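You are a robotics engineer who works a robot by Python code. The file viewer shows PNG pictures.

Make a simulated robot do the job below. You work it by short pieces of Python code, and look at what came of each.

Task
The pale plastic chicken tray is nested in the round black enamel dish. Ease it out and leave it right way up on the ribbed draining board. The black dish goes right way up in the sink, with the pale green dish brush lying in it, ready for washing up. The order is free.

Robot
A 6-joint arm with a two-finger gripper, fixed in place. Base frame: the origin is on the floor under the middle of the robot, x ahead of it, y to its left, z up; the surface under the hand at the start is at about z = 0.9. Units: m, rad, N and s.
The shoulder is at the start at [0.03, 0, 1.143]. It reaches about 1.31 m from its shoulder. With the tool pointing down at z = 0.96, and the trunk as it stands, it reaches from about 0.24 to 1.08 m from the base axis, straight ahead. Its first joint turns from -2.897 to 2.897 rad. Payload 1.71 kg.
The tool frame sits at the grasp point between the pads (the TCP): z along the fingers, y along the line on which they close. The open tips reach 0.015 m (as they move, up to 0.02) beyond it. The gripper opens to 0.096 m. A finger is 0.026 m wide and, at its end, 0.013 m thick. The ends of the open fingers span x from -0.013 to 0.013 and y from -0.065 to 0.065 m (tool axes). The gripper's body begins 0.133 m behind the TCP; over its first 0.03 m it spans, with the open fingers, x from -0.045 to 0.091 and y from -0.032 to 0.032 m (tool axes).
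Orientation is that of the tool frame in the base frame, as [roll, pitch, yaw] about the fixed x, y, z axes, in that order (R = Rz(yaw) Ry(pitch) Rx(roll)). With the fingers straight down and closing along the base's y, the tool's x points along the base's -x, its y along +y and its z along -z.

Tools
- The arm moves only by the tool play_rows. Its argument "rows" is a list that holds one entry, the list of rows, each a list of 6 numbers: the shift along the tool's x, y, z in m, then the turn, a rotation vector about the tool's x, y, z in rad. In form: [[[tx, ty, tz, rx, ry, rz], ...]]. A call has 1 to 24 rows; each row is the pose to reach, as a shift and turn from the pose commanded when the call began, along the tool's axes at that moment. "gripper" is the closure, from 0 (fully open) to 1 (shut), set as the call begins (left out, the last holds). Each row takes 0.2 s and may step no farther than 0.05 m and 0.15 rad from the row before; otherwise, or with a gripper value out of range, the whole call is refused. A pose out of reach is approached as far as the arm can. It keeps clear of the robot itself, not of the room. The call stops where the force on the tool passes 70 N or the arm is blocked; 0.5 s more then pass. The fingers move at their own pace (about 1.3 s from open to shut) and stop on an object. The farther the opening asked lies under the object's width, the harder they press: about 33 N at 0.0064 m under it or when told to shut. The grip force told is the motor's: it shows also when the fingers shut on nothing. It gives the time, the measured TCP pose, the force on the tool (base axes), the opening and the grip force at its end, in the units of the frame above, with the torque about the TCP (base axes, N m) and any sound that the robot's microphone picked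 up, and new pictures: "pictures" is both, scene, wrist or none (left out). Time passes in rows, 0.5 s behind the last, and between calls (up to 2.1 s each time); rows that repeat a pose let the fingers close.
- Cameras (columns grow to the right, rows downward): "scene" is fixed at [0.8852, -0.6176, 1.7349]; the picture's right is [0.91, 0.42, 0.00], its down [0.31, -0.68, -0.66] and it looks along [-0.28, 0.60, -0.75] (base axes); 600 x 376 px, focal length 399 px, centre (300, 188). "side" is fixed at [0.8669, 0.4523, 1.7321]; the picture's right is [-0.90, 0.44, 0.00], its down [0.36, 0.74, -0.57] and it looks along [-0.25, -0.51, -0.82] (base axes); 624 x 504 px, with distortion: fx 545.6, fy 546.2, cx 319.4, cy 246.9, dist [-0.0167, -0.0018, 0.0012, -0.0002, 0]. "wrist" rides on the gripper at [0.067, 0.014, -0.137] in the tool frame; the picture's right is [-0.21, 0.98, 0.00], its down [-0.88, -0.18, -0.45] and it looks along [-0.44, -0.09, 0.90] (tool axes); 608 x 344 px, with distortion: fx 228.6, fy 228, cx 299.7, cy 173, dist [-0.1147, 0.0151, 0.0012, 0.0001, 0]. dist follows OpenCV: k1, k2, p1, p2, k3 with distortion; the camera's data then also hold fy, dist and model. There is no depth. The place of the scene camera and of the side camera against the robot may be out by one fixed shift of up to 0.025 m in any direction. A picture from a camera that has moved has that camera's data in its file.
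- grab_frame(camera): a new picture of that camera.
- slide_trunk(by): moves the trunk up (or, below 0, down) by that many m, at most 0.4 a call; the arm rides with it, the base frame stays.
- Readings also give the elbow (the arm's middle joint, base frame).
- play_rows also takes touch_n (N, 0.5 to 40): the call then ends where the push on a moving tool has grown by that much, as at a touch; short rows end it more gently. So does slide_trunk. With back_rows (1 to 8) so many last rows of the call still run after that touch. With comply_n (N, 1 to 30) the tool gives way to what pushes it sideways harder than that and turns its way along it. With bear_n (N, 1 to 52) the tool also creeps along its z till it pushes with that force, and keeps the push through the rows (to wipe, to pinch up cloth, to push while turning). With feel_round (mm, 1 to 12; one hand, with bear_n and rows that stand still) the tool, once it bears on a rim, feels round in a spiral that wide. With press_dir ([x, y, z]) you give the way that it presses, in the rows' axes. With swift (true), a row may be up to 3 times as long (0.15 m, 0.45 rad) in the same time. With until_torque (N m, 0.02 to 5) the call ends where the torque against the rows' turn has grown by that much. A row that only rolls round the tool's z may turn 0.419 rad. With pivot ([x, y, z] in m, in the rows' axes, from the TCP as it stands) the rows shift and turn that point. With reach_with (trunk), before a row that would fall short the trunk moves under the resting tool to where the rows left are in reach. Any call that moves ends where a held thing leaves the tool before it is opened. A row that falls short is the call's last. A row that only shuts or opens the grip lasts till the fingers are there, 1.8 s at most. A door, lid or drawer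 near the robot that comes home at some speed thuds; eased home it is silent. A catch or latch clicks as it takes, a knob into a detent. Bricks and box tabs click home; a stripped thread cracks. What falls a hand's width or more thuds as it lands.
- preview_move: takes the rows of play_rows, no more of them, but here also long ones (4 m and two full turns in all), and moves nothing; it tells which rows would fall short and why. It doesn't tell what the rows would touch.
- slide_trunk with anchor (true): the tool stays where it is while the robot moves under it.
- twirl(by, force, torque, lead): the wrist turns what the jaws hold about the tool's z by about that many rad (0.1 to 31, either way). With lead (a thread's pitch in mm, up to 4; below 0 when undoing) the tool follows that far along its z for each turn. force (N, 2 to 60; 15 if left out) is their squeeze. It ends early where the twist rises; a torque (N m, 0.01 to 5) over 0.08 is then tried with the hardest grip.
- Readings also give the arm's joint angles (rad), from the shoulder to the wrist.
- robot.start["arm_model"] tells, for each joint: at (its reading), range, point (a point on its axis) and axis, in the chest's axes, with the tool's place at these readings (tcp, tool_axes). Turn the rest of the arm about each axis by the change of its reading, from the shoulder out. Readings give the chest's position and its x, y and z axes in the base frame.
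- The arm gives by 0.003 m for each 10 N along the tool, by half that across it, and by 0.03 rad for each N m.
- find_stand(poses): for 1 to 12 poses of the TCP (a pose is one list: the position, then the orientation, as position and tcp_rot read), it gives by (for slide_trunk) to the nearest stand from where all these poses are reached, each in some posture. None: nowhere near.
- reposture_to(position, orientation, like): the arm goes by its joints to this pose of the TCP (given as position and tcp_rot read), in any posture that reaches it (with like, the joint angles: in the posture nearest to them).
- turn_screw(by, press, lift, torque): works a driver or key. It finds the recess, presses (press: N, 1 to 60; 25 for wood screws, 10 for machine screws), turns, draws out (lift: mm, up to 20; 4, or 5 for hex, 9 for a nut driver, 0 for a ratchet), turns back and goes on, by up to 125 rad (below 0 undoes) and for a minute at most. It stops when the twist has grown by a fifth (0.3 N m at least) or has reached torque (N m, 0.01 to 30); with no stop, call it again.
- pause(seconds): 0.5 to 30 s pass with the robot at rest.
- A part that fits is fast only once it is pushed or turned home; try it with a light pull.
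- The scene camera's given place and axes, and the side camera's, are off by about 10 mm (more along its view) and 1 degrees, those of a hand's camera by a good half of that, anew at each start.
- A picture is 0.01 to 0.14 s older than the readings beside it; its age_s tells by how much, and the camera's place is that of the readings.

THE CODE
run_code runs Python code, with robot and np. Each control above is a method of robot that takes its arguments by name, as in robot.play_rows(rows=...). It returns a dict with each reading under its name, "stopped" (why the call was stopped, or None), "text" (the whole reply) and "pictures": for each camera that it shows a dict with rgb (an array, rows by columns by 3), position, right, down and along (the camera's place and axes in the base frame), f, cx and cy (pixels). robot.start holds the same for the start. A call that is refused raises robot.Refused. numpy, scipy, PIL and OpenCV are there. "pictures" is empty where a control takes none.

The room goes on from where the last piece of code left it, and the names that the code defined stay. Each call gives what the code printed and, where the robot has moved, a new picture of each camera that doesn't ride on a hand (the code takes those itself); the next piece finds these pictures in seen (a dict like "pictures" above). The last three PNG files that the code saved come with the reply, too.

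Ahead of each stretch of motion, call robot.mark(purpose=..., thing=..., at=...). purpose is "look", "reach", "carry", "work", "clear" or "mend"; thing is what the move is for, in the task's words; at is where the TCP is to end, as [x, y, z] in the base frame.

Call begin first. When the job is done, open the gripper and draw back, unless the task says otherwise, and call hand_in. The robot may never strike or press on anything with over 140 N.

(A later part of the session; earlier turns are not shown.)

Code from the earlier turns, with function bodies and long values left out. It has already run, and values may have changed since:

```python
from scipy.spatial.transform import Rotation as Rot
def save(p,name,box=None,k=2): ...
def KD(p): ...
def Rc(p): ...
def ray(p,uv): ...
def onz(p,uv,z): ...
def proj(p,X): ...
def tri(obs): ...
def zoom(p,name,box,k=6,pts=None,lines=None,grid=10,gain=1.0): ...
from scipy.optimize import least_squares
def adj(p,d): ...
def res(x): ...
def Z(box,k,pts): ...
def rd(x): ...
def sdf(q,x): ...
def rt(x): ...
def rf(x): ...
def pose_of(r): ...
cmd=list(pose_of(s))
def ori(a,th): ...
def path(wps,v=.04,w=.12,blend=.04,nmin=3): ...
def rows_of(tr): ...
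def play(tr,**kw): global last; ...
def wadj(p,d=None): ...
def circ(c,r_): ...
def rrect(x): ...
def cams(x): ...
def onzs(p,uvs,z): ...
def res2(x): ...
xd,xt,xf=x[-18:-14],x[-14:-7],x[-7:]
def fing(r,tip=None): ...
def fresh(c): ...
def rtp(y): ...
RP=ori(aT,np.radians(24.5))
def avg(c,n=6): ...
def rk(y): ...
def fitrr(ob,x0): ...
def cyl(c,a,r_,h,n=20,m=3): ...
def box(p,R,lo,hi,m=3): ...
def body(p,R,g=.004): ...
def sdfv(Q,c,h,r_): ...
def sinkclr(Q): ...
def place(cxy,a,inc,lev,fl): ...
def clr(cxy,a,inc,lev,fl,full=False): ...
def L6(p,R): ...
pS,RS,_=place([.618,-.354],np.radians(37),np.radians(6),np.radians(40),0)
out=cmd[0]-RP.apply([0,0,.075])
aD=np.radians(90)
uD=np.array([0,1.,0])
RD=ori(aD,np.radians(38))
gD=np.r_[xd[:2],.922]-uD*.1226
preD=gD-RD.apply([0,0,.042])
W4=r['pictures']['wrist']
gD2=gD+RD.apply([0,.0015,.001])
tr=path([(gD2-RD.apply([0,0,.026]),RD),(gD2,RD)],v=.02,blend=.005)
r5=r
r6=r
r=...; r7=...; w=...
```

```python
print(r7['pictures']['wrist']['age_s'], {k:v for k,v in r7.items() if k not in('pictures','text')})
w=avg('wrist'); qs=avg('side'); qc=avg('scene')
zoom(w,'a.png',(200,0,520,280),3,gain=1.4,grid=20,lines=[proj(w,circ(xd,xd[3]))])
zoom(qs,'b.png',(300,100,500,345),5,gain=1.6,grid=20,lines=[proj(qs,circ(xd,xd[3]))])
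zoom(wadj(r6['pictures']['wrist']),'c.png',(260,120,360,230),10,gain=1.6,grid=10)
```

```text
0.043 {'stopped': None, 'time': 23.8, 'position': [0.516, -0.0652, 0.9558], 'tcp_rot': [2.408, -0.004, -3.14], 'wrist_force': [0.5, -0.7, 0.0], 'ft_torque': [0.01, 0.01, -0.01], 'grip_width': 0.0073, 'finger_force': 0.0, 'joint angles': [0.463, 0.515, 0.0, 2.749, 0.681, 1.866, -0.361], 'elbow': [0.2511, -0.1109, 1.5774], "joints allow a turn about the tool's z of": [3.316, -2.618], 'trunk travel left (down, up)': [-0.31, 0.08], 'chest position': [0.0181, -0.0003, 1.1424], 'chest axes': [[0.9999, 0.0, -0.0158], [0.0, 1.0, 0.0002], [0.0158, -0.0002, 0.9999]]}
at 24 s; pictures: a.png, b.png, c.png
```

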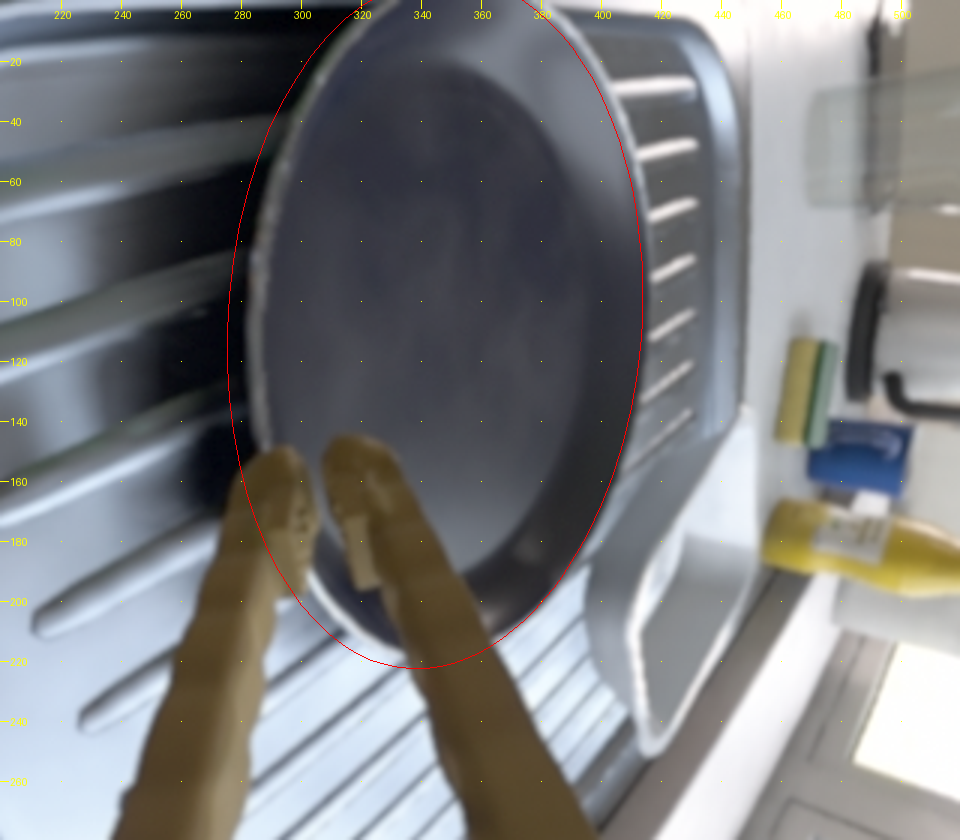

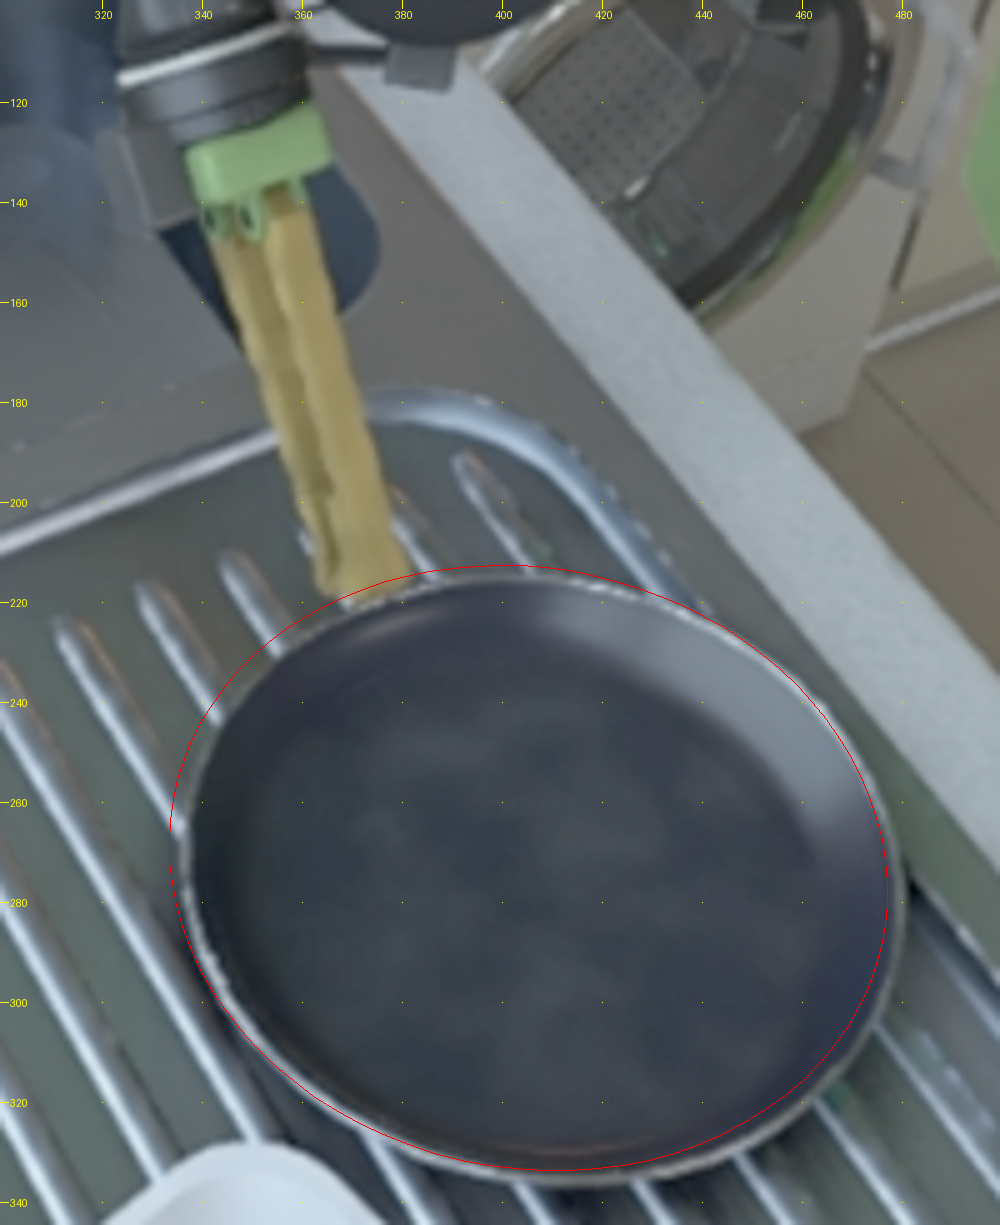

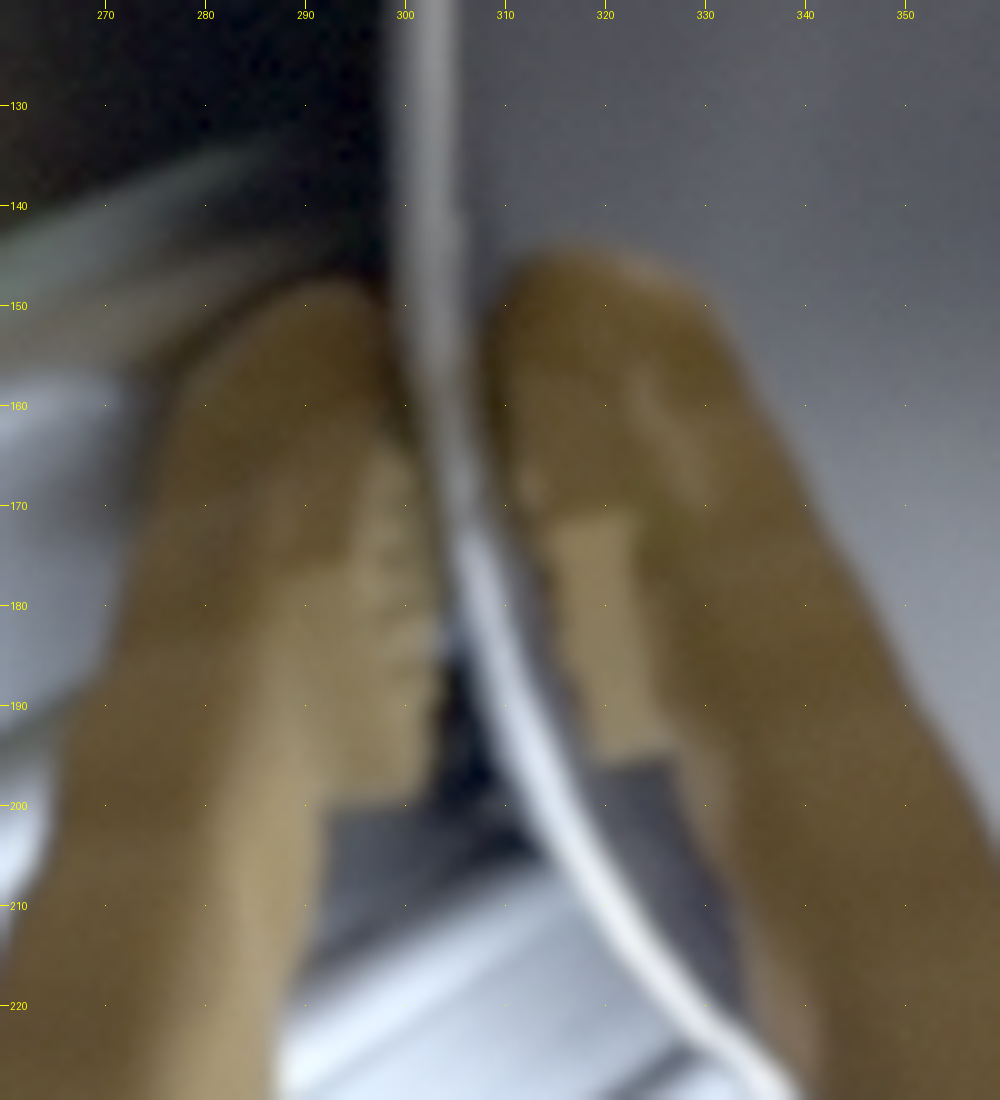

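```python
rr=dict(r7); rr['grip_width']=0.
zoom(qs,'a.png',(330,170,420,260),11,gain=1.6,grid=10,lines=[proj(qs,l) for l in fing(rr)])
zoom(qc,'b.png',(225,160,305,230),12,gain=1.6,grid=10,lines=[proj(qc,l) for l in fing(rr)])
zoom(w,'c.png',(260,120,360,230),9,gain=1.6,grid=10,lines=[proj(w,l) for l in fing(rr)[:4]])
print([proj(qs,l) for l in fing(r5)][2])
```

```text
[[368.6987 231.3748]
 [380.9071 226.1131]
 [384.5678 227.6802]
 [372.215  233.0244]
 [368.6987 231.3748]]
at 24 s; pictures: a.png, b.png, c.png
```

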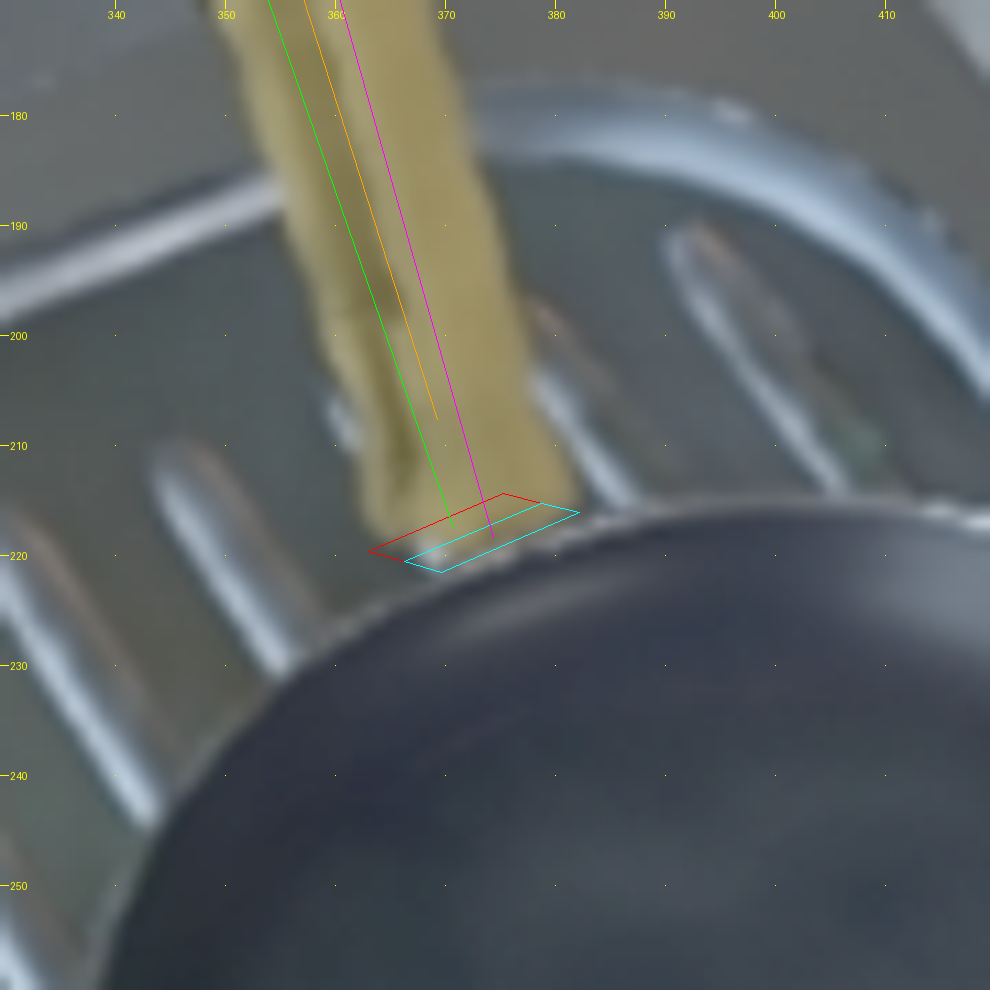

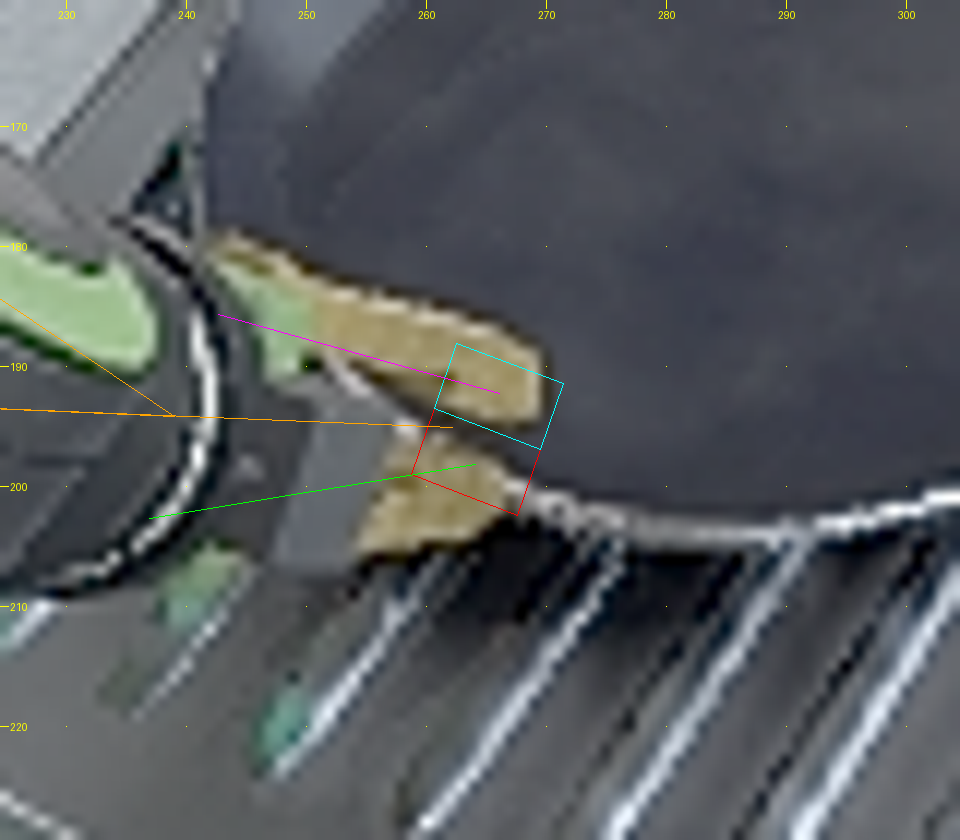

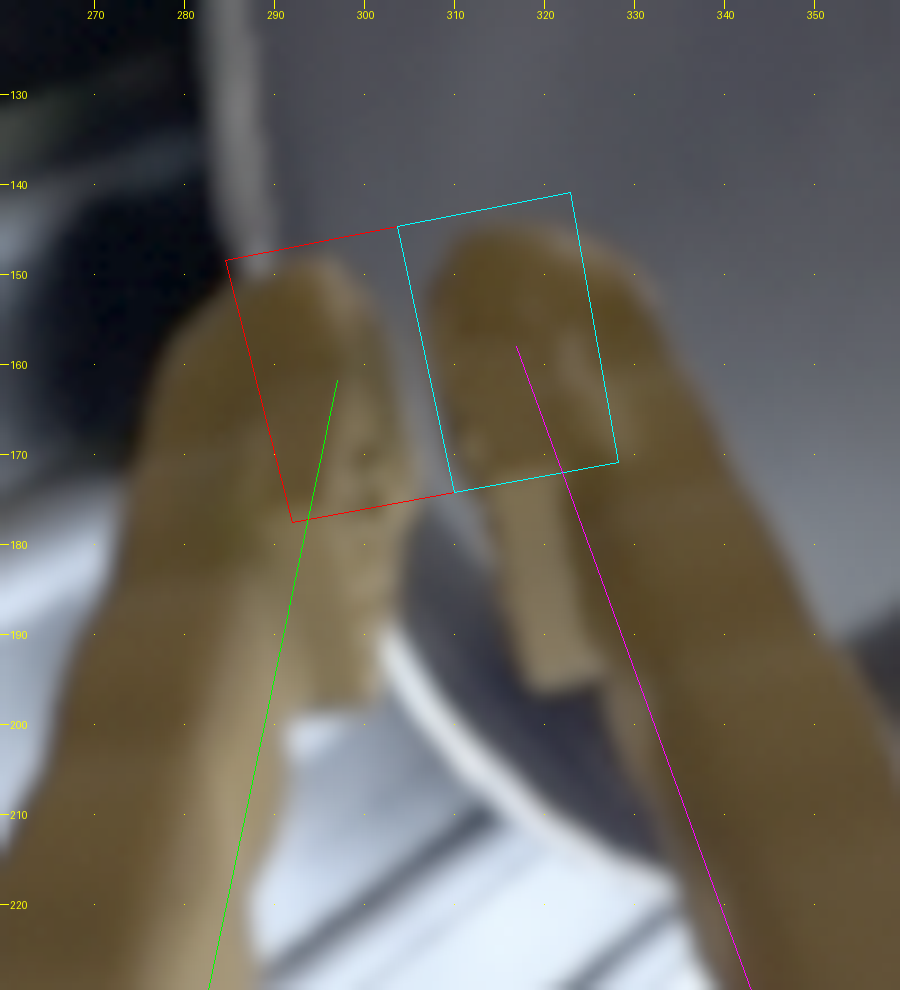

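```python
ob=[(qs,Z((300,100),5,[(186,860),(205,760),(280,657),(400,595),(510,577),(650,597),(790,680),(870,780),(903,900),(880,1020),(790,1125),(600,1184),(420,1158),(280,1065),(210,960)])),
    (w,Z((200,0),3,[(258,330),(262,260),(293,150),(335,62),(380,5),(265,430),(335,605),(400,650),(500,638),(580,550),(625,440),(647,300),(637,170),(600,60)]))]
def rc(y,ob): return np.concatenate([np.linalg.norm(onzs(p,uv,y[2])[:,:2]-y[:2],axis=1)-y[3] for p,uv in ob])
f=least_squares(rc,xd,args=(ob,));print(f.x,np.std(f.fun)); xd2=f.x
for o in ob:
    f=least_squares(lambda y:rc(np.r_[y,xd[2:]],[o]),xd[:2]);print(f.x,np.std(f.fun))
print(onzs(w,ob[1][1][:2]+ob[1][1][5:7],xd[2]))
w5=wadj(r5['pictures']['wrist']); print(onzs(w5,Z((200,60),5,[(520,300),(525,450),(545,580)]),xd[2]))
```

```text
[0.5128 0.0672 0.9243 0.1229] 0.001619564117622689
[0.5123 0.0668] 0.0007366116501791493
[0.5134 0.0685] 0.002082906917894878
[[ 0.4765 -0.0482  0.9237]
 [ 0.4597 -0.0418  0.9237]
 [ 0.5027 -0.0537  0.9237]
 [ 0.5669 -0.0436  0.9237]]
[[ 0.4786 -0.0559  0.9237]
 [ 0.4991 -0.0604  0.9237]
 [ 0.5194 -0.0618  0.9237]]
at 24 s; pictures: none, as the robot has not moved
```

```python
cmd[0]=np.array([.5146,-.0635,.9565])
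rimc=np.array([.513,-.0541,.9237]); RG=ori(aD,np.radians(20))
g2=rimc+RG.apply([0,.006,.005])
robot.mark(purpose='mend',thing='round black enamel dish',at=list(map(float,g2)))
print(g2,g2-RG.apply([0,0,.03]))
r=play(path([(g2-RG.apply([0,.003,.03]),RG)],v=.01,w=.11),gripper=.80,pictures='wrist'); r8=r
w=wadj(r['pictures']['wrist']); zoom(w,'a.png',(240,100,400,240),6,gain=1.4,grid=20,lines=[proj(w,circ(xd2,.1215))]+[proj(w,l) for l in fing(r)[:4]])
```

```text
[ 0.513  -0.0468  0.9211] [ 0.513  -0.057   0.9492]
time: 25.9
position: [0.5122, -0.0589, 0.9484]
tcp_rot: [2.791, 0.002, -3.14]
wrist_force: [0.0, 0.1, -0.3]
ft_torque: [-0.01, 0.0, -0.01]
grip_width: 0.0187
finger_force: 0.0
joint angles: [0.305, 0.379, 0.0, 2.686, 0.339, 1.66, -0.297]
elbow: [0.206, -0.0534, 1.6067]
joints allow a turn about the tool's z of: [3.142, -2.618]
trunk travel left (down, up): [-0.31, 0.08]
chest position: [0.0178, 0.0001, 1.1424]
chest axes: [[0.9999, 0.0, -0.0155], [0.0, 1.0, -0.0002], [0.0155, 0.0002, 0.9999]]
stopped None rows 6 cmd [ 0.513  -0.0598  0.9482] [2.7925 0.     3.1416]
at 26 s; pictures: scene, side, a.png
```

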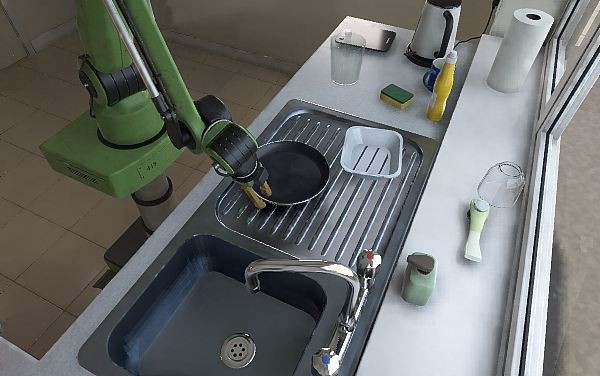

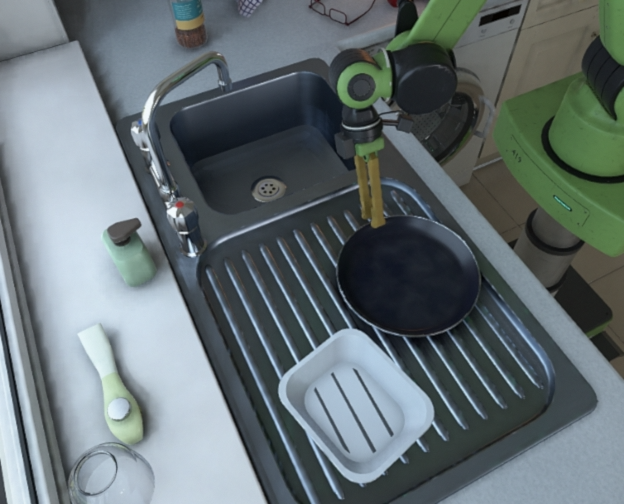

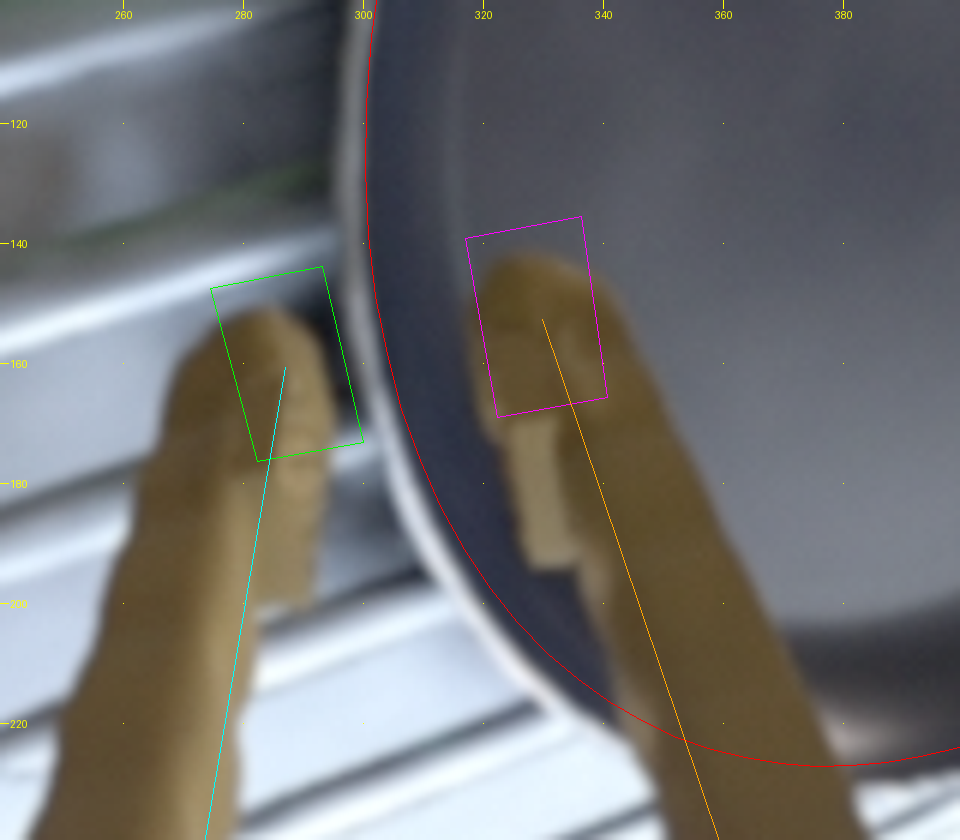

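```python
r=play(path([(g2+RG.apply([0,0,.002]),RG)],v=.01),touch_n=4,pictures='wrist'); r9=r; cmd[1]=RG
w=wadj(r['pictures']['wrist']); zoom(w,'a.png',(240,100,400,240),6,gain=1.4,grid=20,lines=[proj(w,circ(xd2,.1215))])
q=avg('side'); zoom(q,'b.png',(330,170,420,260),10,gain=1.8,grid=10)
```

```text
time: 27.8
position: [0.5129, -0.0478, 0.9262]
tcp_rot: [2.791, 0.002, -3.14]
wrist_force: [-0.2, 0.2, 0.9]
ft_torque: [-0.03, 0.02, 0.03]
grip_width: 0.0187
finger_force: 0.1
joint angles: [0.284, 0.431, 0.0, 2.752, 0.34, 1.653, -0.278]
elbow: [0.231, -0.0575, 1.5981]
joints allow a turn about the tool's z of: [3.142, -2.618]
trunk travel left (down, up): [-0.31, 0.08]
chest position: [0.018, 0.0, 1.1424]
chest axes: [[0.9999, 0.0, -0.0156], [0.0, 1.0, -0.0001], [0.0156, 0.0001, 0.9999]]
stopped in row 6: the force on the tool changed by as much as was asked; the commanded pose now lies on the row's line, as far along as the tool got
stopped stopped in row 6: the force on the tool changed by as much as was asked; the commanded pose now lies on the row's line, as far along as the tool got rows 6 cmd [ 0.5129 -0.0478  0.9262] [ 2.791  0.002 -3.14 ]
at 28 s; pictures: scene, side, a.png, b.png
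```

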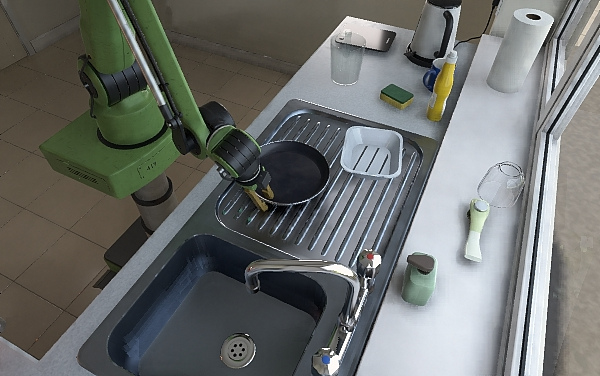

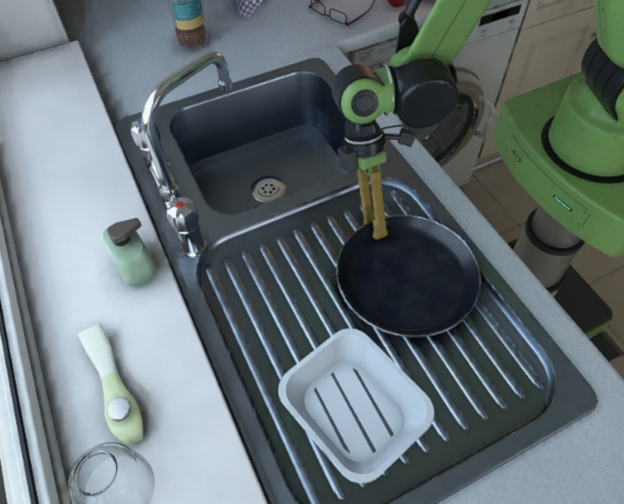

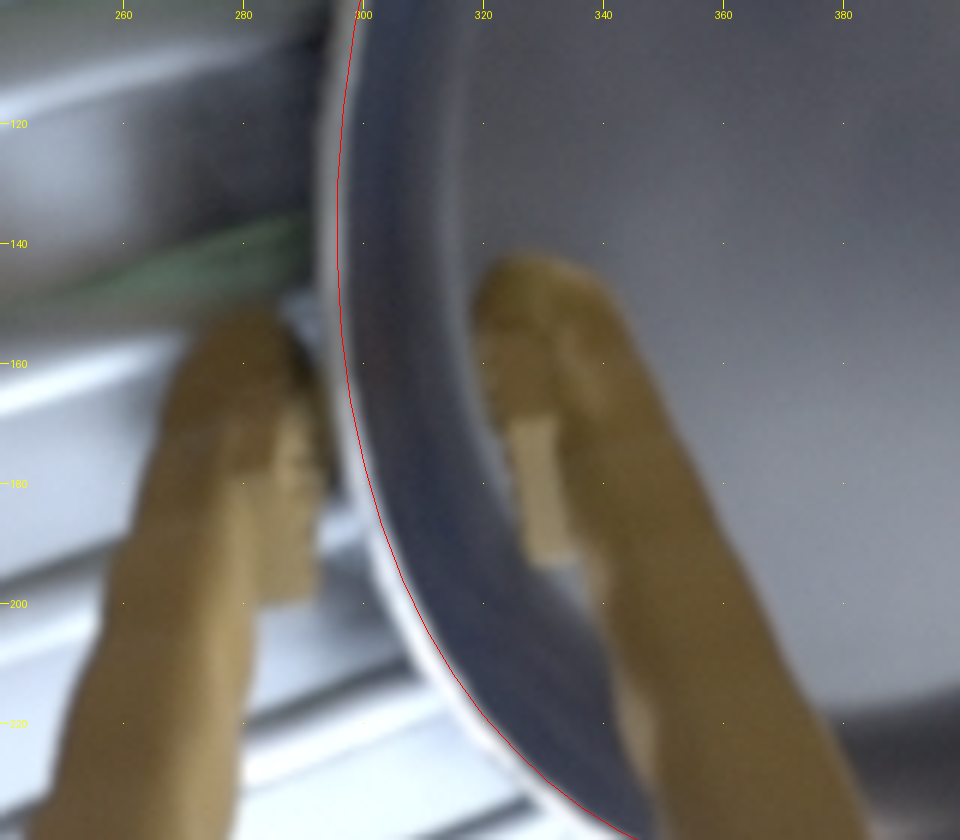

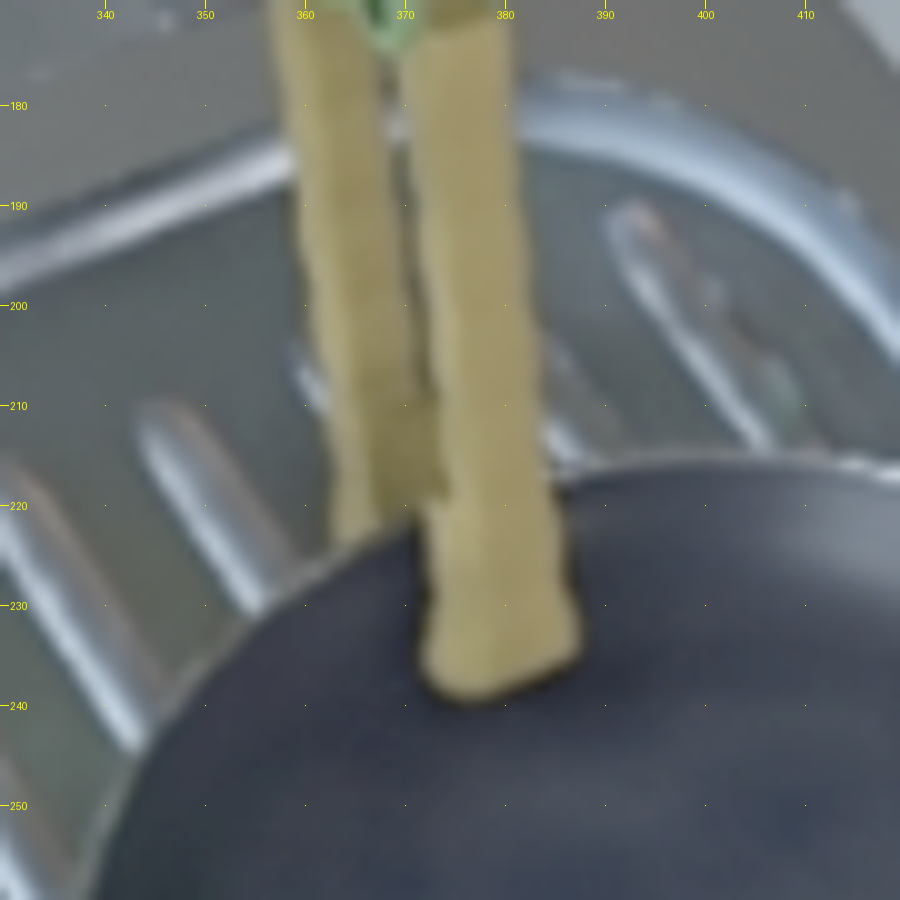

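```python
r=play([(cmd[0]+[0,0,-.003],RG)])
r=play([tuple(cmd)],gripper=1,pictures='wrist'); r10=r
w=wadj(r['pictures']['wrist']); zoom(w,'a.png',(240,100,400,240),6,gain=1.4,grid=20,lines=[proj(w,circ(xd2,.1215))])
q=avg('side'); zoom(q,'b.png',(330,170,420,260),10,gain=1.8,grid=10)
```

```text
time: 28.3
position: [0.5129, -0.0479, 0.926]
tcp_rot: [2.795, 0.002, -3.139]
wrist_force: [-0.6, -2.1, 11.1]
ft_torque: [-0.2, 0.01, -0.03]
grip_width: 0.0187
finger_force: 0.0
joint angles: [0.283, 0.433, 0.0, 2.752, 0.339, 1.653, -0.276]
elbow: [0.2321, -0.0577, 1.5938]
joints allow a turn about the tool's z of: [3.142, -2.618]
trunk travel left (down, up): [-0.31, 0.08]
chest position: [0.0176, -0.0001, 1.1426]
chest axes: [[0.9999, 0.0, -0.0153], [0.0, 1.0, 0.0001], [0.0153, -0.0001, 0.9999]]
stopped None rows 1 cmd [ 0.5129 -0.0478  0.9232] [2.7925 0.     3.1416]
time: 29.3
position: [0.5131, -0.0484, 0.9236]
tcp_rot: [2.774, -0.004, 3.135]
wrist_force: [-0.6, 0.4, 3.9]
mean force: [-0.4, -1.93, 7.2]
ft_torque: [0.68, 0.22, -0.19]
grip_width: 0.0067
finger_force: 32.2
joint angles: [0.29, 0.442, 0.0, 2.758, 0.356, 1.662, -0.271]
elbow: [0.2339, -0.0625, 1.5916]
joints allow a turn about the tool's z of: [3.142, -2.618]
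trunk travel left (down, up): [-0.31, 0.08]
chest position: [0.018, -0.0002, 1.1424]
chest axes: [[0.9999, 0.0, -0.0156], [0.0, 1.0, 0.0001], [0.0156, -0.0001, 0.9999]]
stopped None rows 1 cmd [ 0.5129 -0.0478  0.9232] [2.7925 0.     3.1416]
at 29 s; pictures: scene, side, a.png, b.png
```

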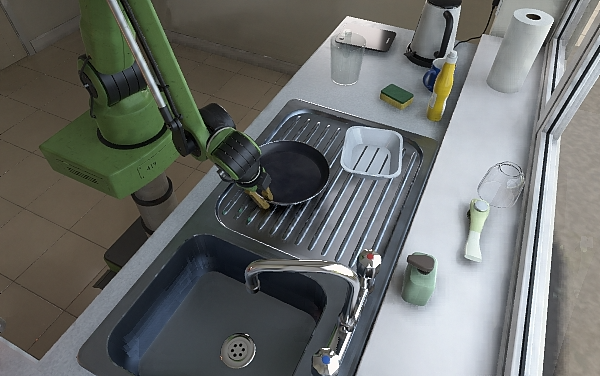

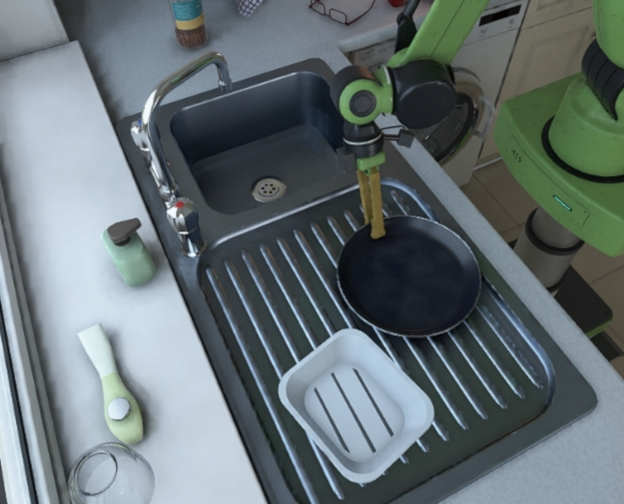

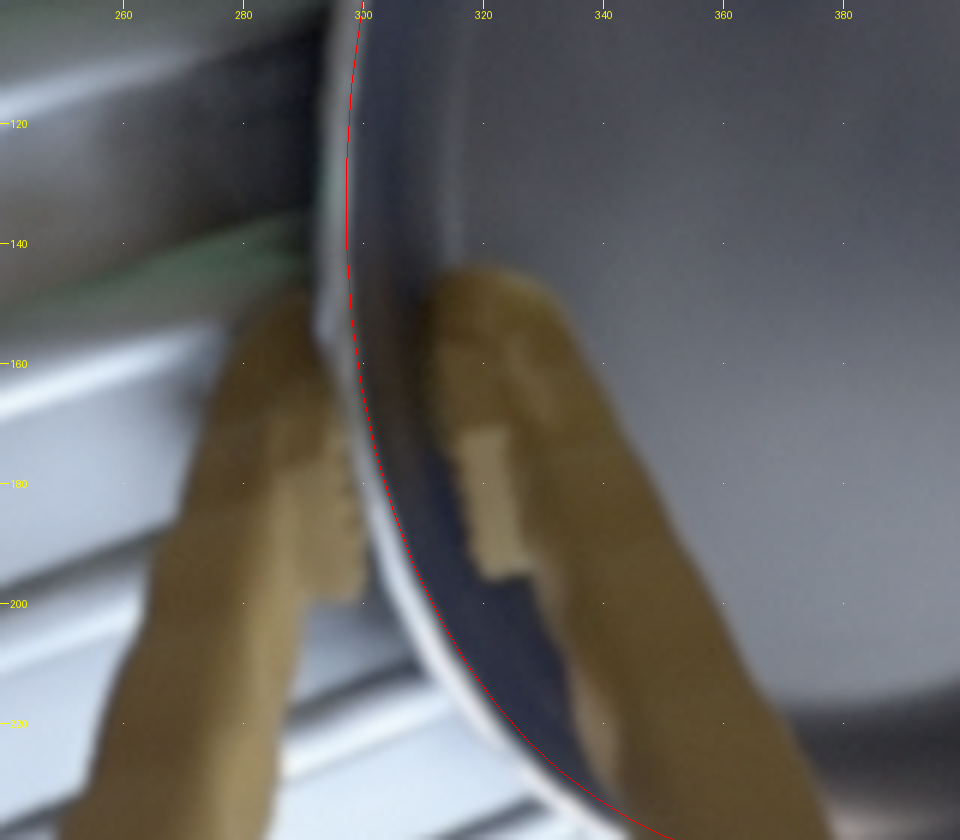

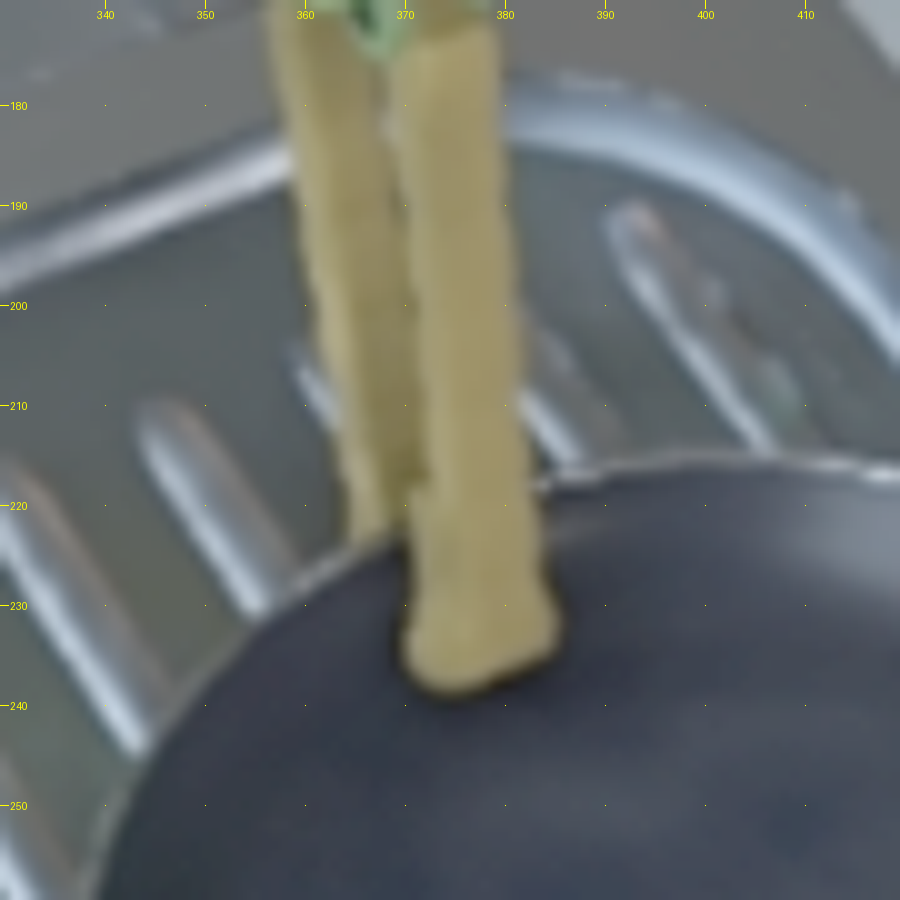

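```python
tip0=cmd[0]+RG.apply([0,0,.018])
def attip(t,a,deg):
    R=ori(a,np.radians(deg)); return (np.array(t)-R.apply([0,0,.018]),R)
robot.mark(purpose='carry',thing='round black enamel dish',at=list(map(float,pS)))
r=play(path([attip(tip0+[0,0,.004],aD,23),attip(tip0+[0,.001,.012],aD,39)],v=.004,w=.07,blend=.002),pictures='wrist'); r11=r
w=wadj(r['pictures']['wrist']); zoom(w,'a.png',(240,100,400,240),6,gain=1.4,grid=20)
q=avg('side'); zoom(q,'b.png',(330,170,420,260),10,gain=1.8,grid=10)
w=avg('wrist'); zoom(w,'c.png',(240,100,400,240),6,gain=1.4,grid=20)
```

```text
time: 31.0
position: [0.5129, -0.0539, 0.9305]
tcp_rot: [2.466, 0.002, 3.142]
wrist_force: [1.0, -1.1, -2.6]
ft_torque: [-0.24, -0.03, -0.01]
grip_width: 0.0039
finger_force: 30.8
joint angles: [0.428, 0.543, 0.0, 2.805, 0.635, 1.819, -0.351]
elbow: [0.2644, -0.107, 1.5719]
joints allow a turn about the tool's z of: [3.316, -2.618]
trunk travel left (down, up): [-0.31, 0.08]
chest position: [0.0181, -0.0001, 1.1424]
chest axes: [[0.9999, 0.0, -0.0158], [0.0, 1.0, 0.0], [0.0158, 0.0, 0.9999]]
stopped None rows 7 cmd [ 0.5129 -0.052   0.9323] [2.4609 0.     3.1416]
at 31 s; pictures: scene, side, a.png, b.png, c.png
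```

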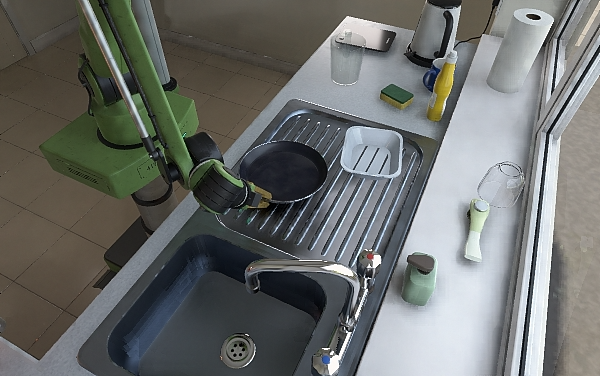

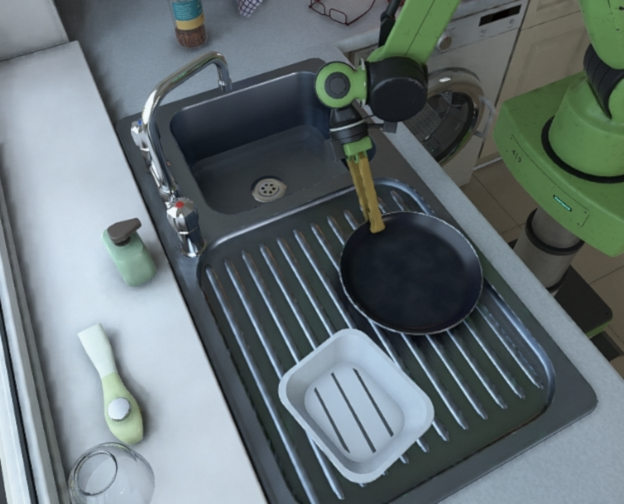

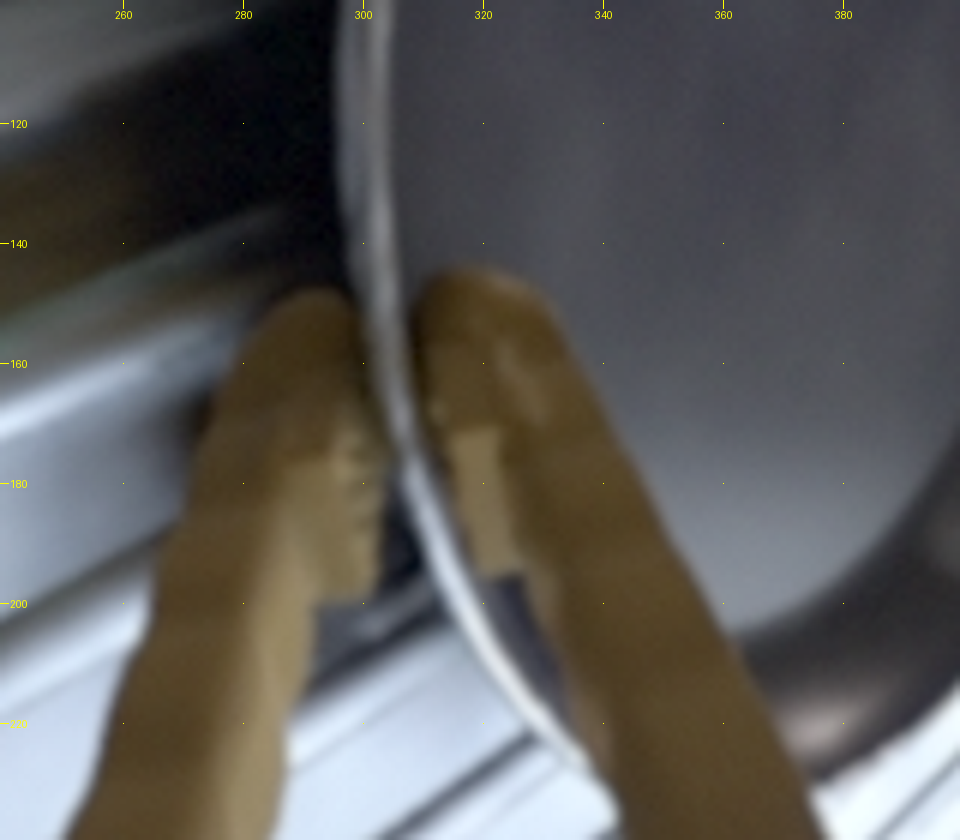

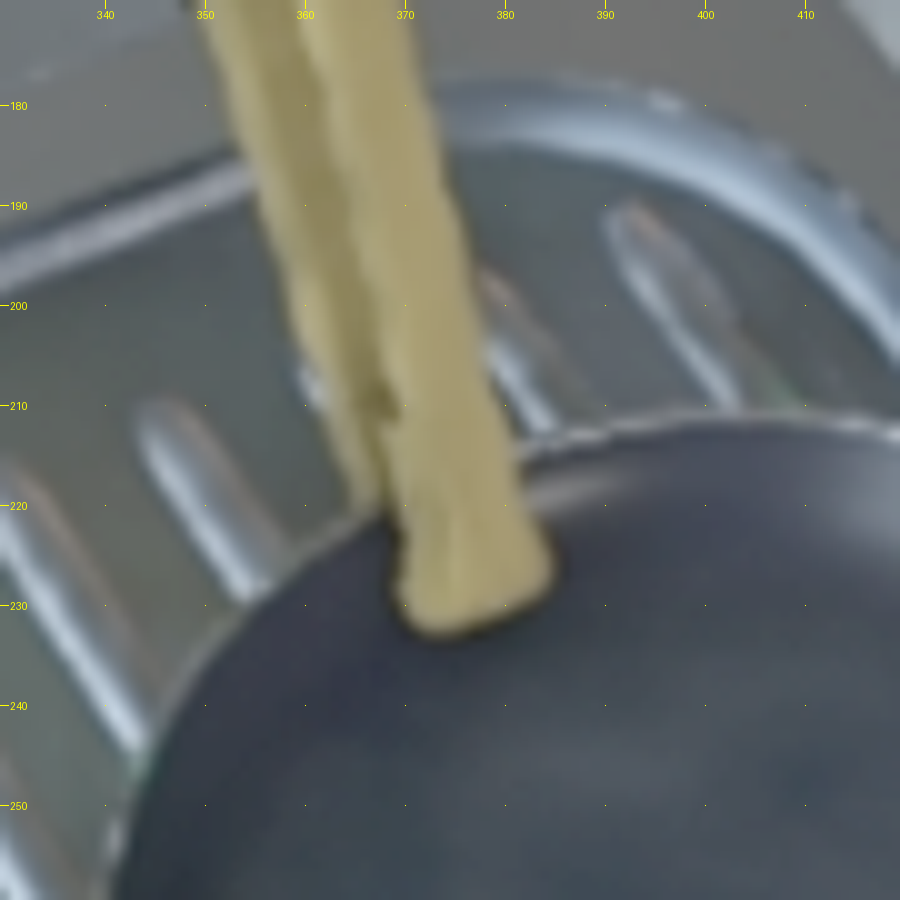

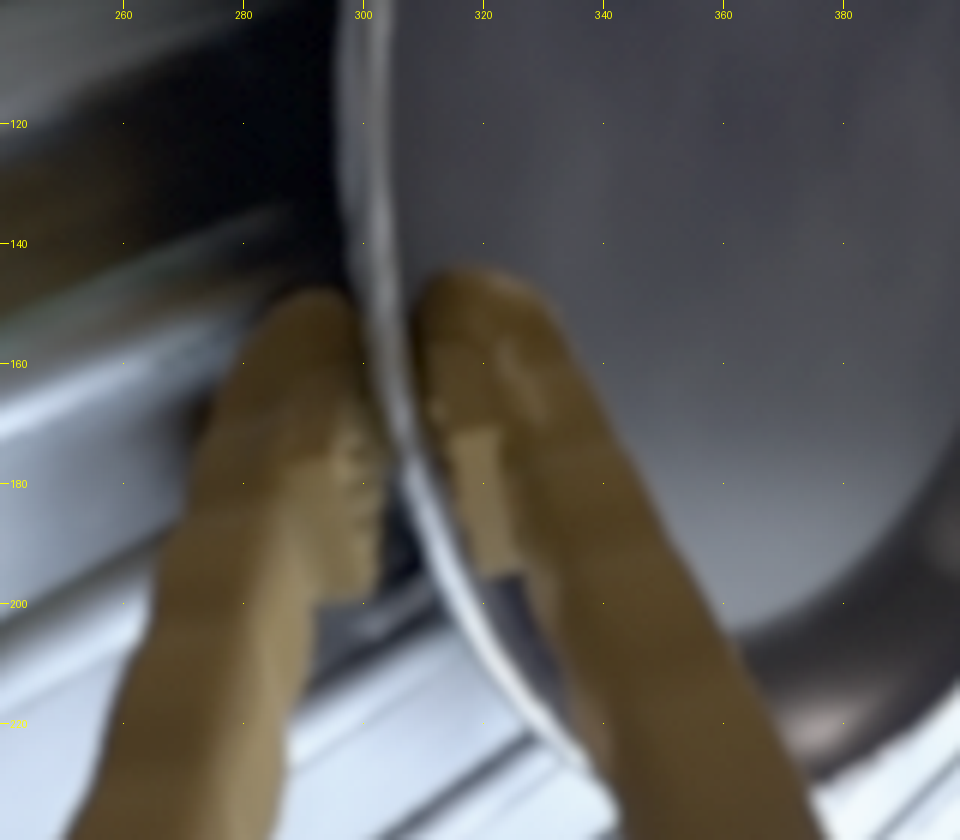

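```python
from scipy.ndimage import map_coordinates, gaussian_filter
def rimpts(y,r_=.1228,n=72):
    t=np.linspace(0,2*np.pi,n,endpoint=False); return y[:3]+Rot.from_rotvec([y[3],y[4],0]).apply(np.c_[r_*np.cos(t),r_*np.sin(t),0*t])
qs=avg('side');qc=avg('scene');w=avg('wrist')
y0=np.array([.511,.065,.934,0,0])
zoom(qs,'a.png',(320,195,500,345),6,gain=1.5,grid=20,lines=[proj(qs,rimpts(y0))])
zoom(qc,'b.png',(230,125,345,220),9,gain=1.5,grid=20,lines=[proj(qc,rimpts(y0))])
zoom(w,'c.png',(260,0,480,260),4,gain=1.4,grid=20,lines=[proj(w,rimpts(y0))])
```

```text
at 31 s; pictures: a.png, b.png, c.png
```

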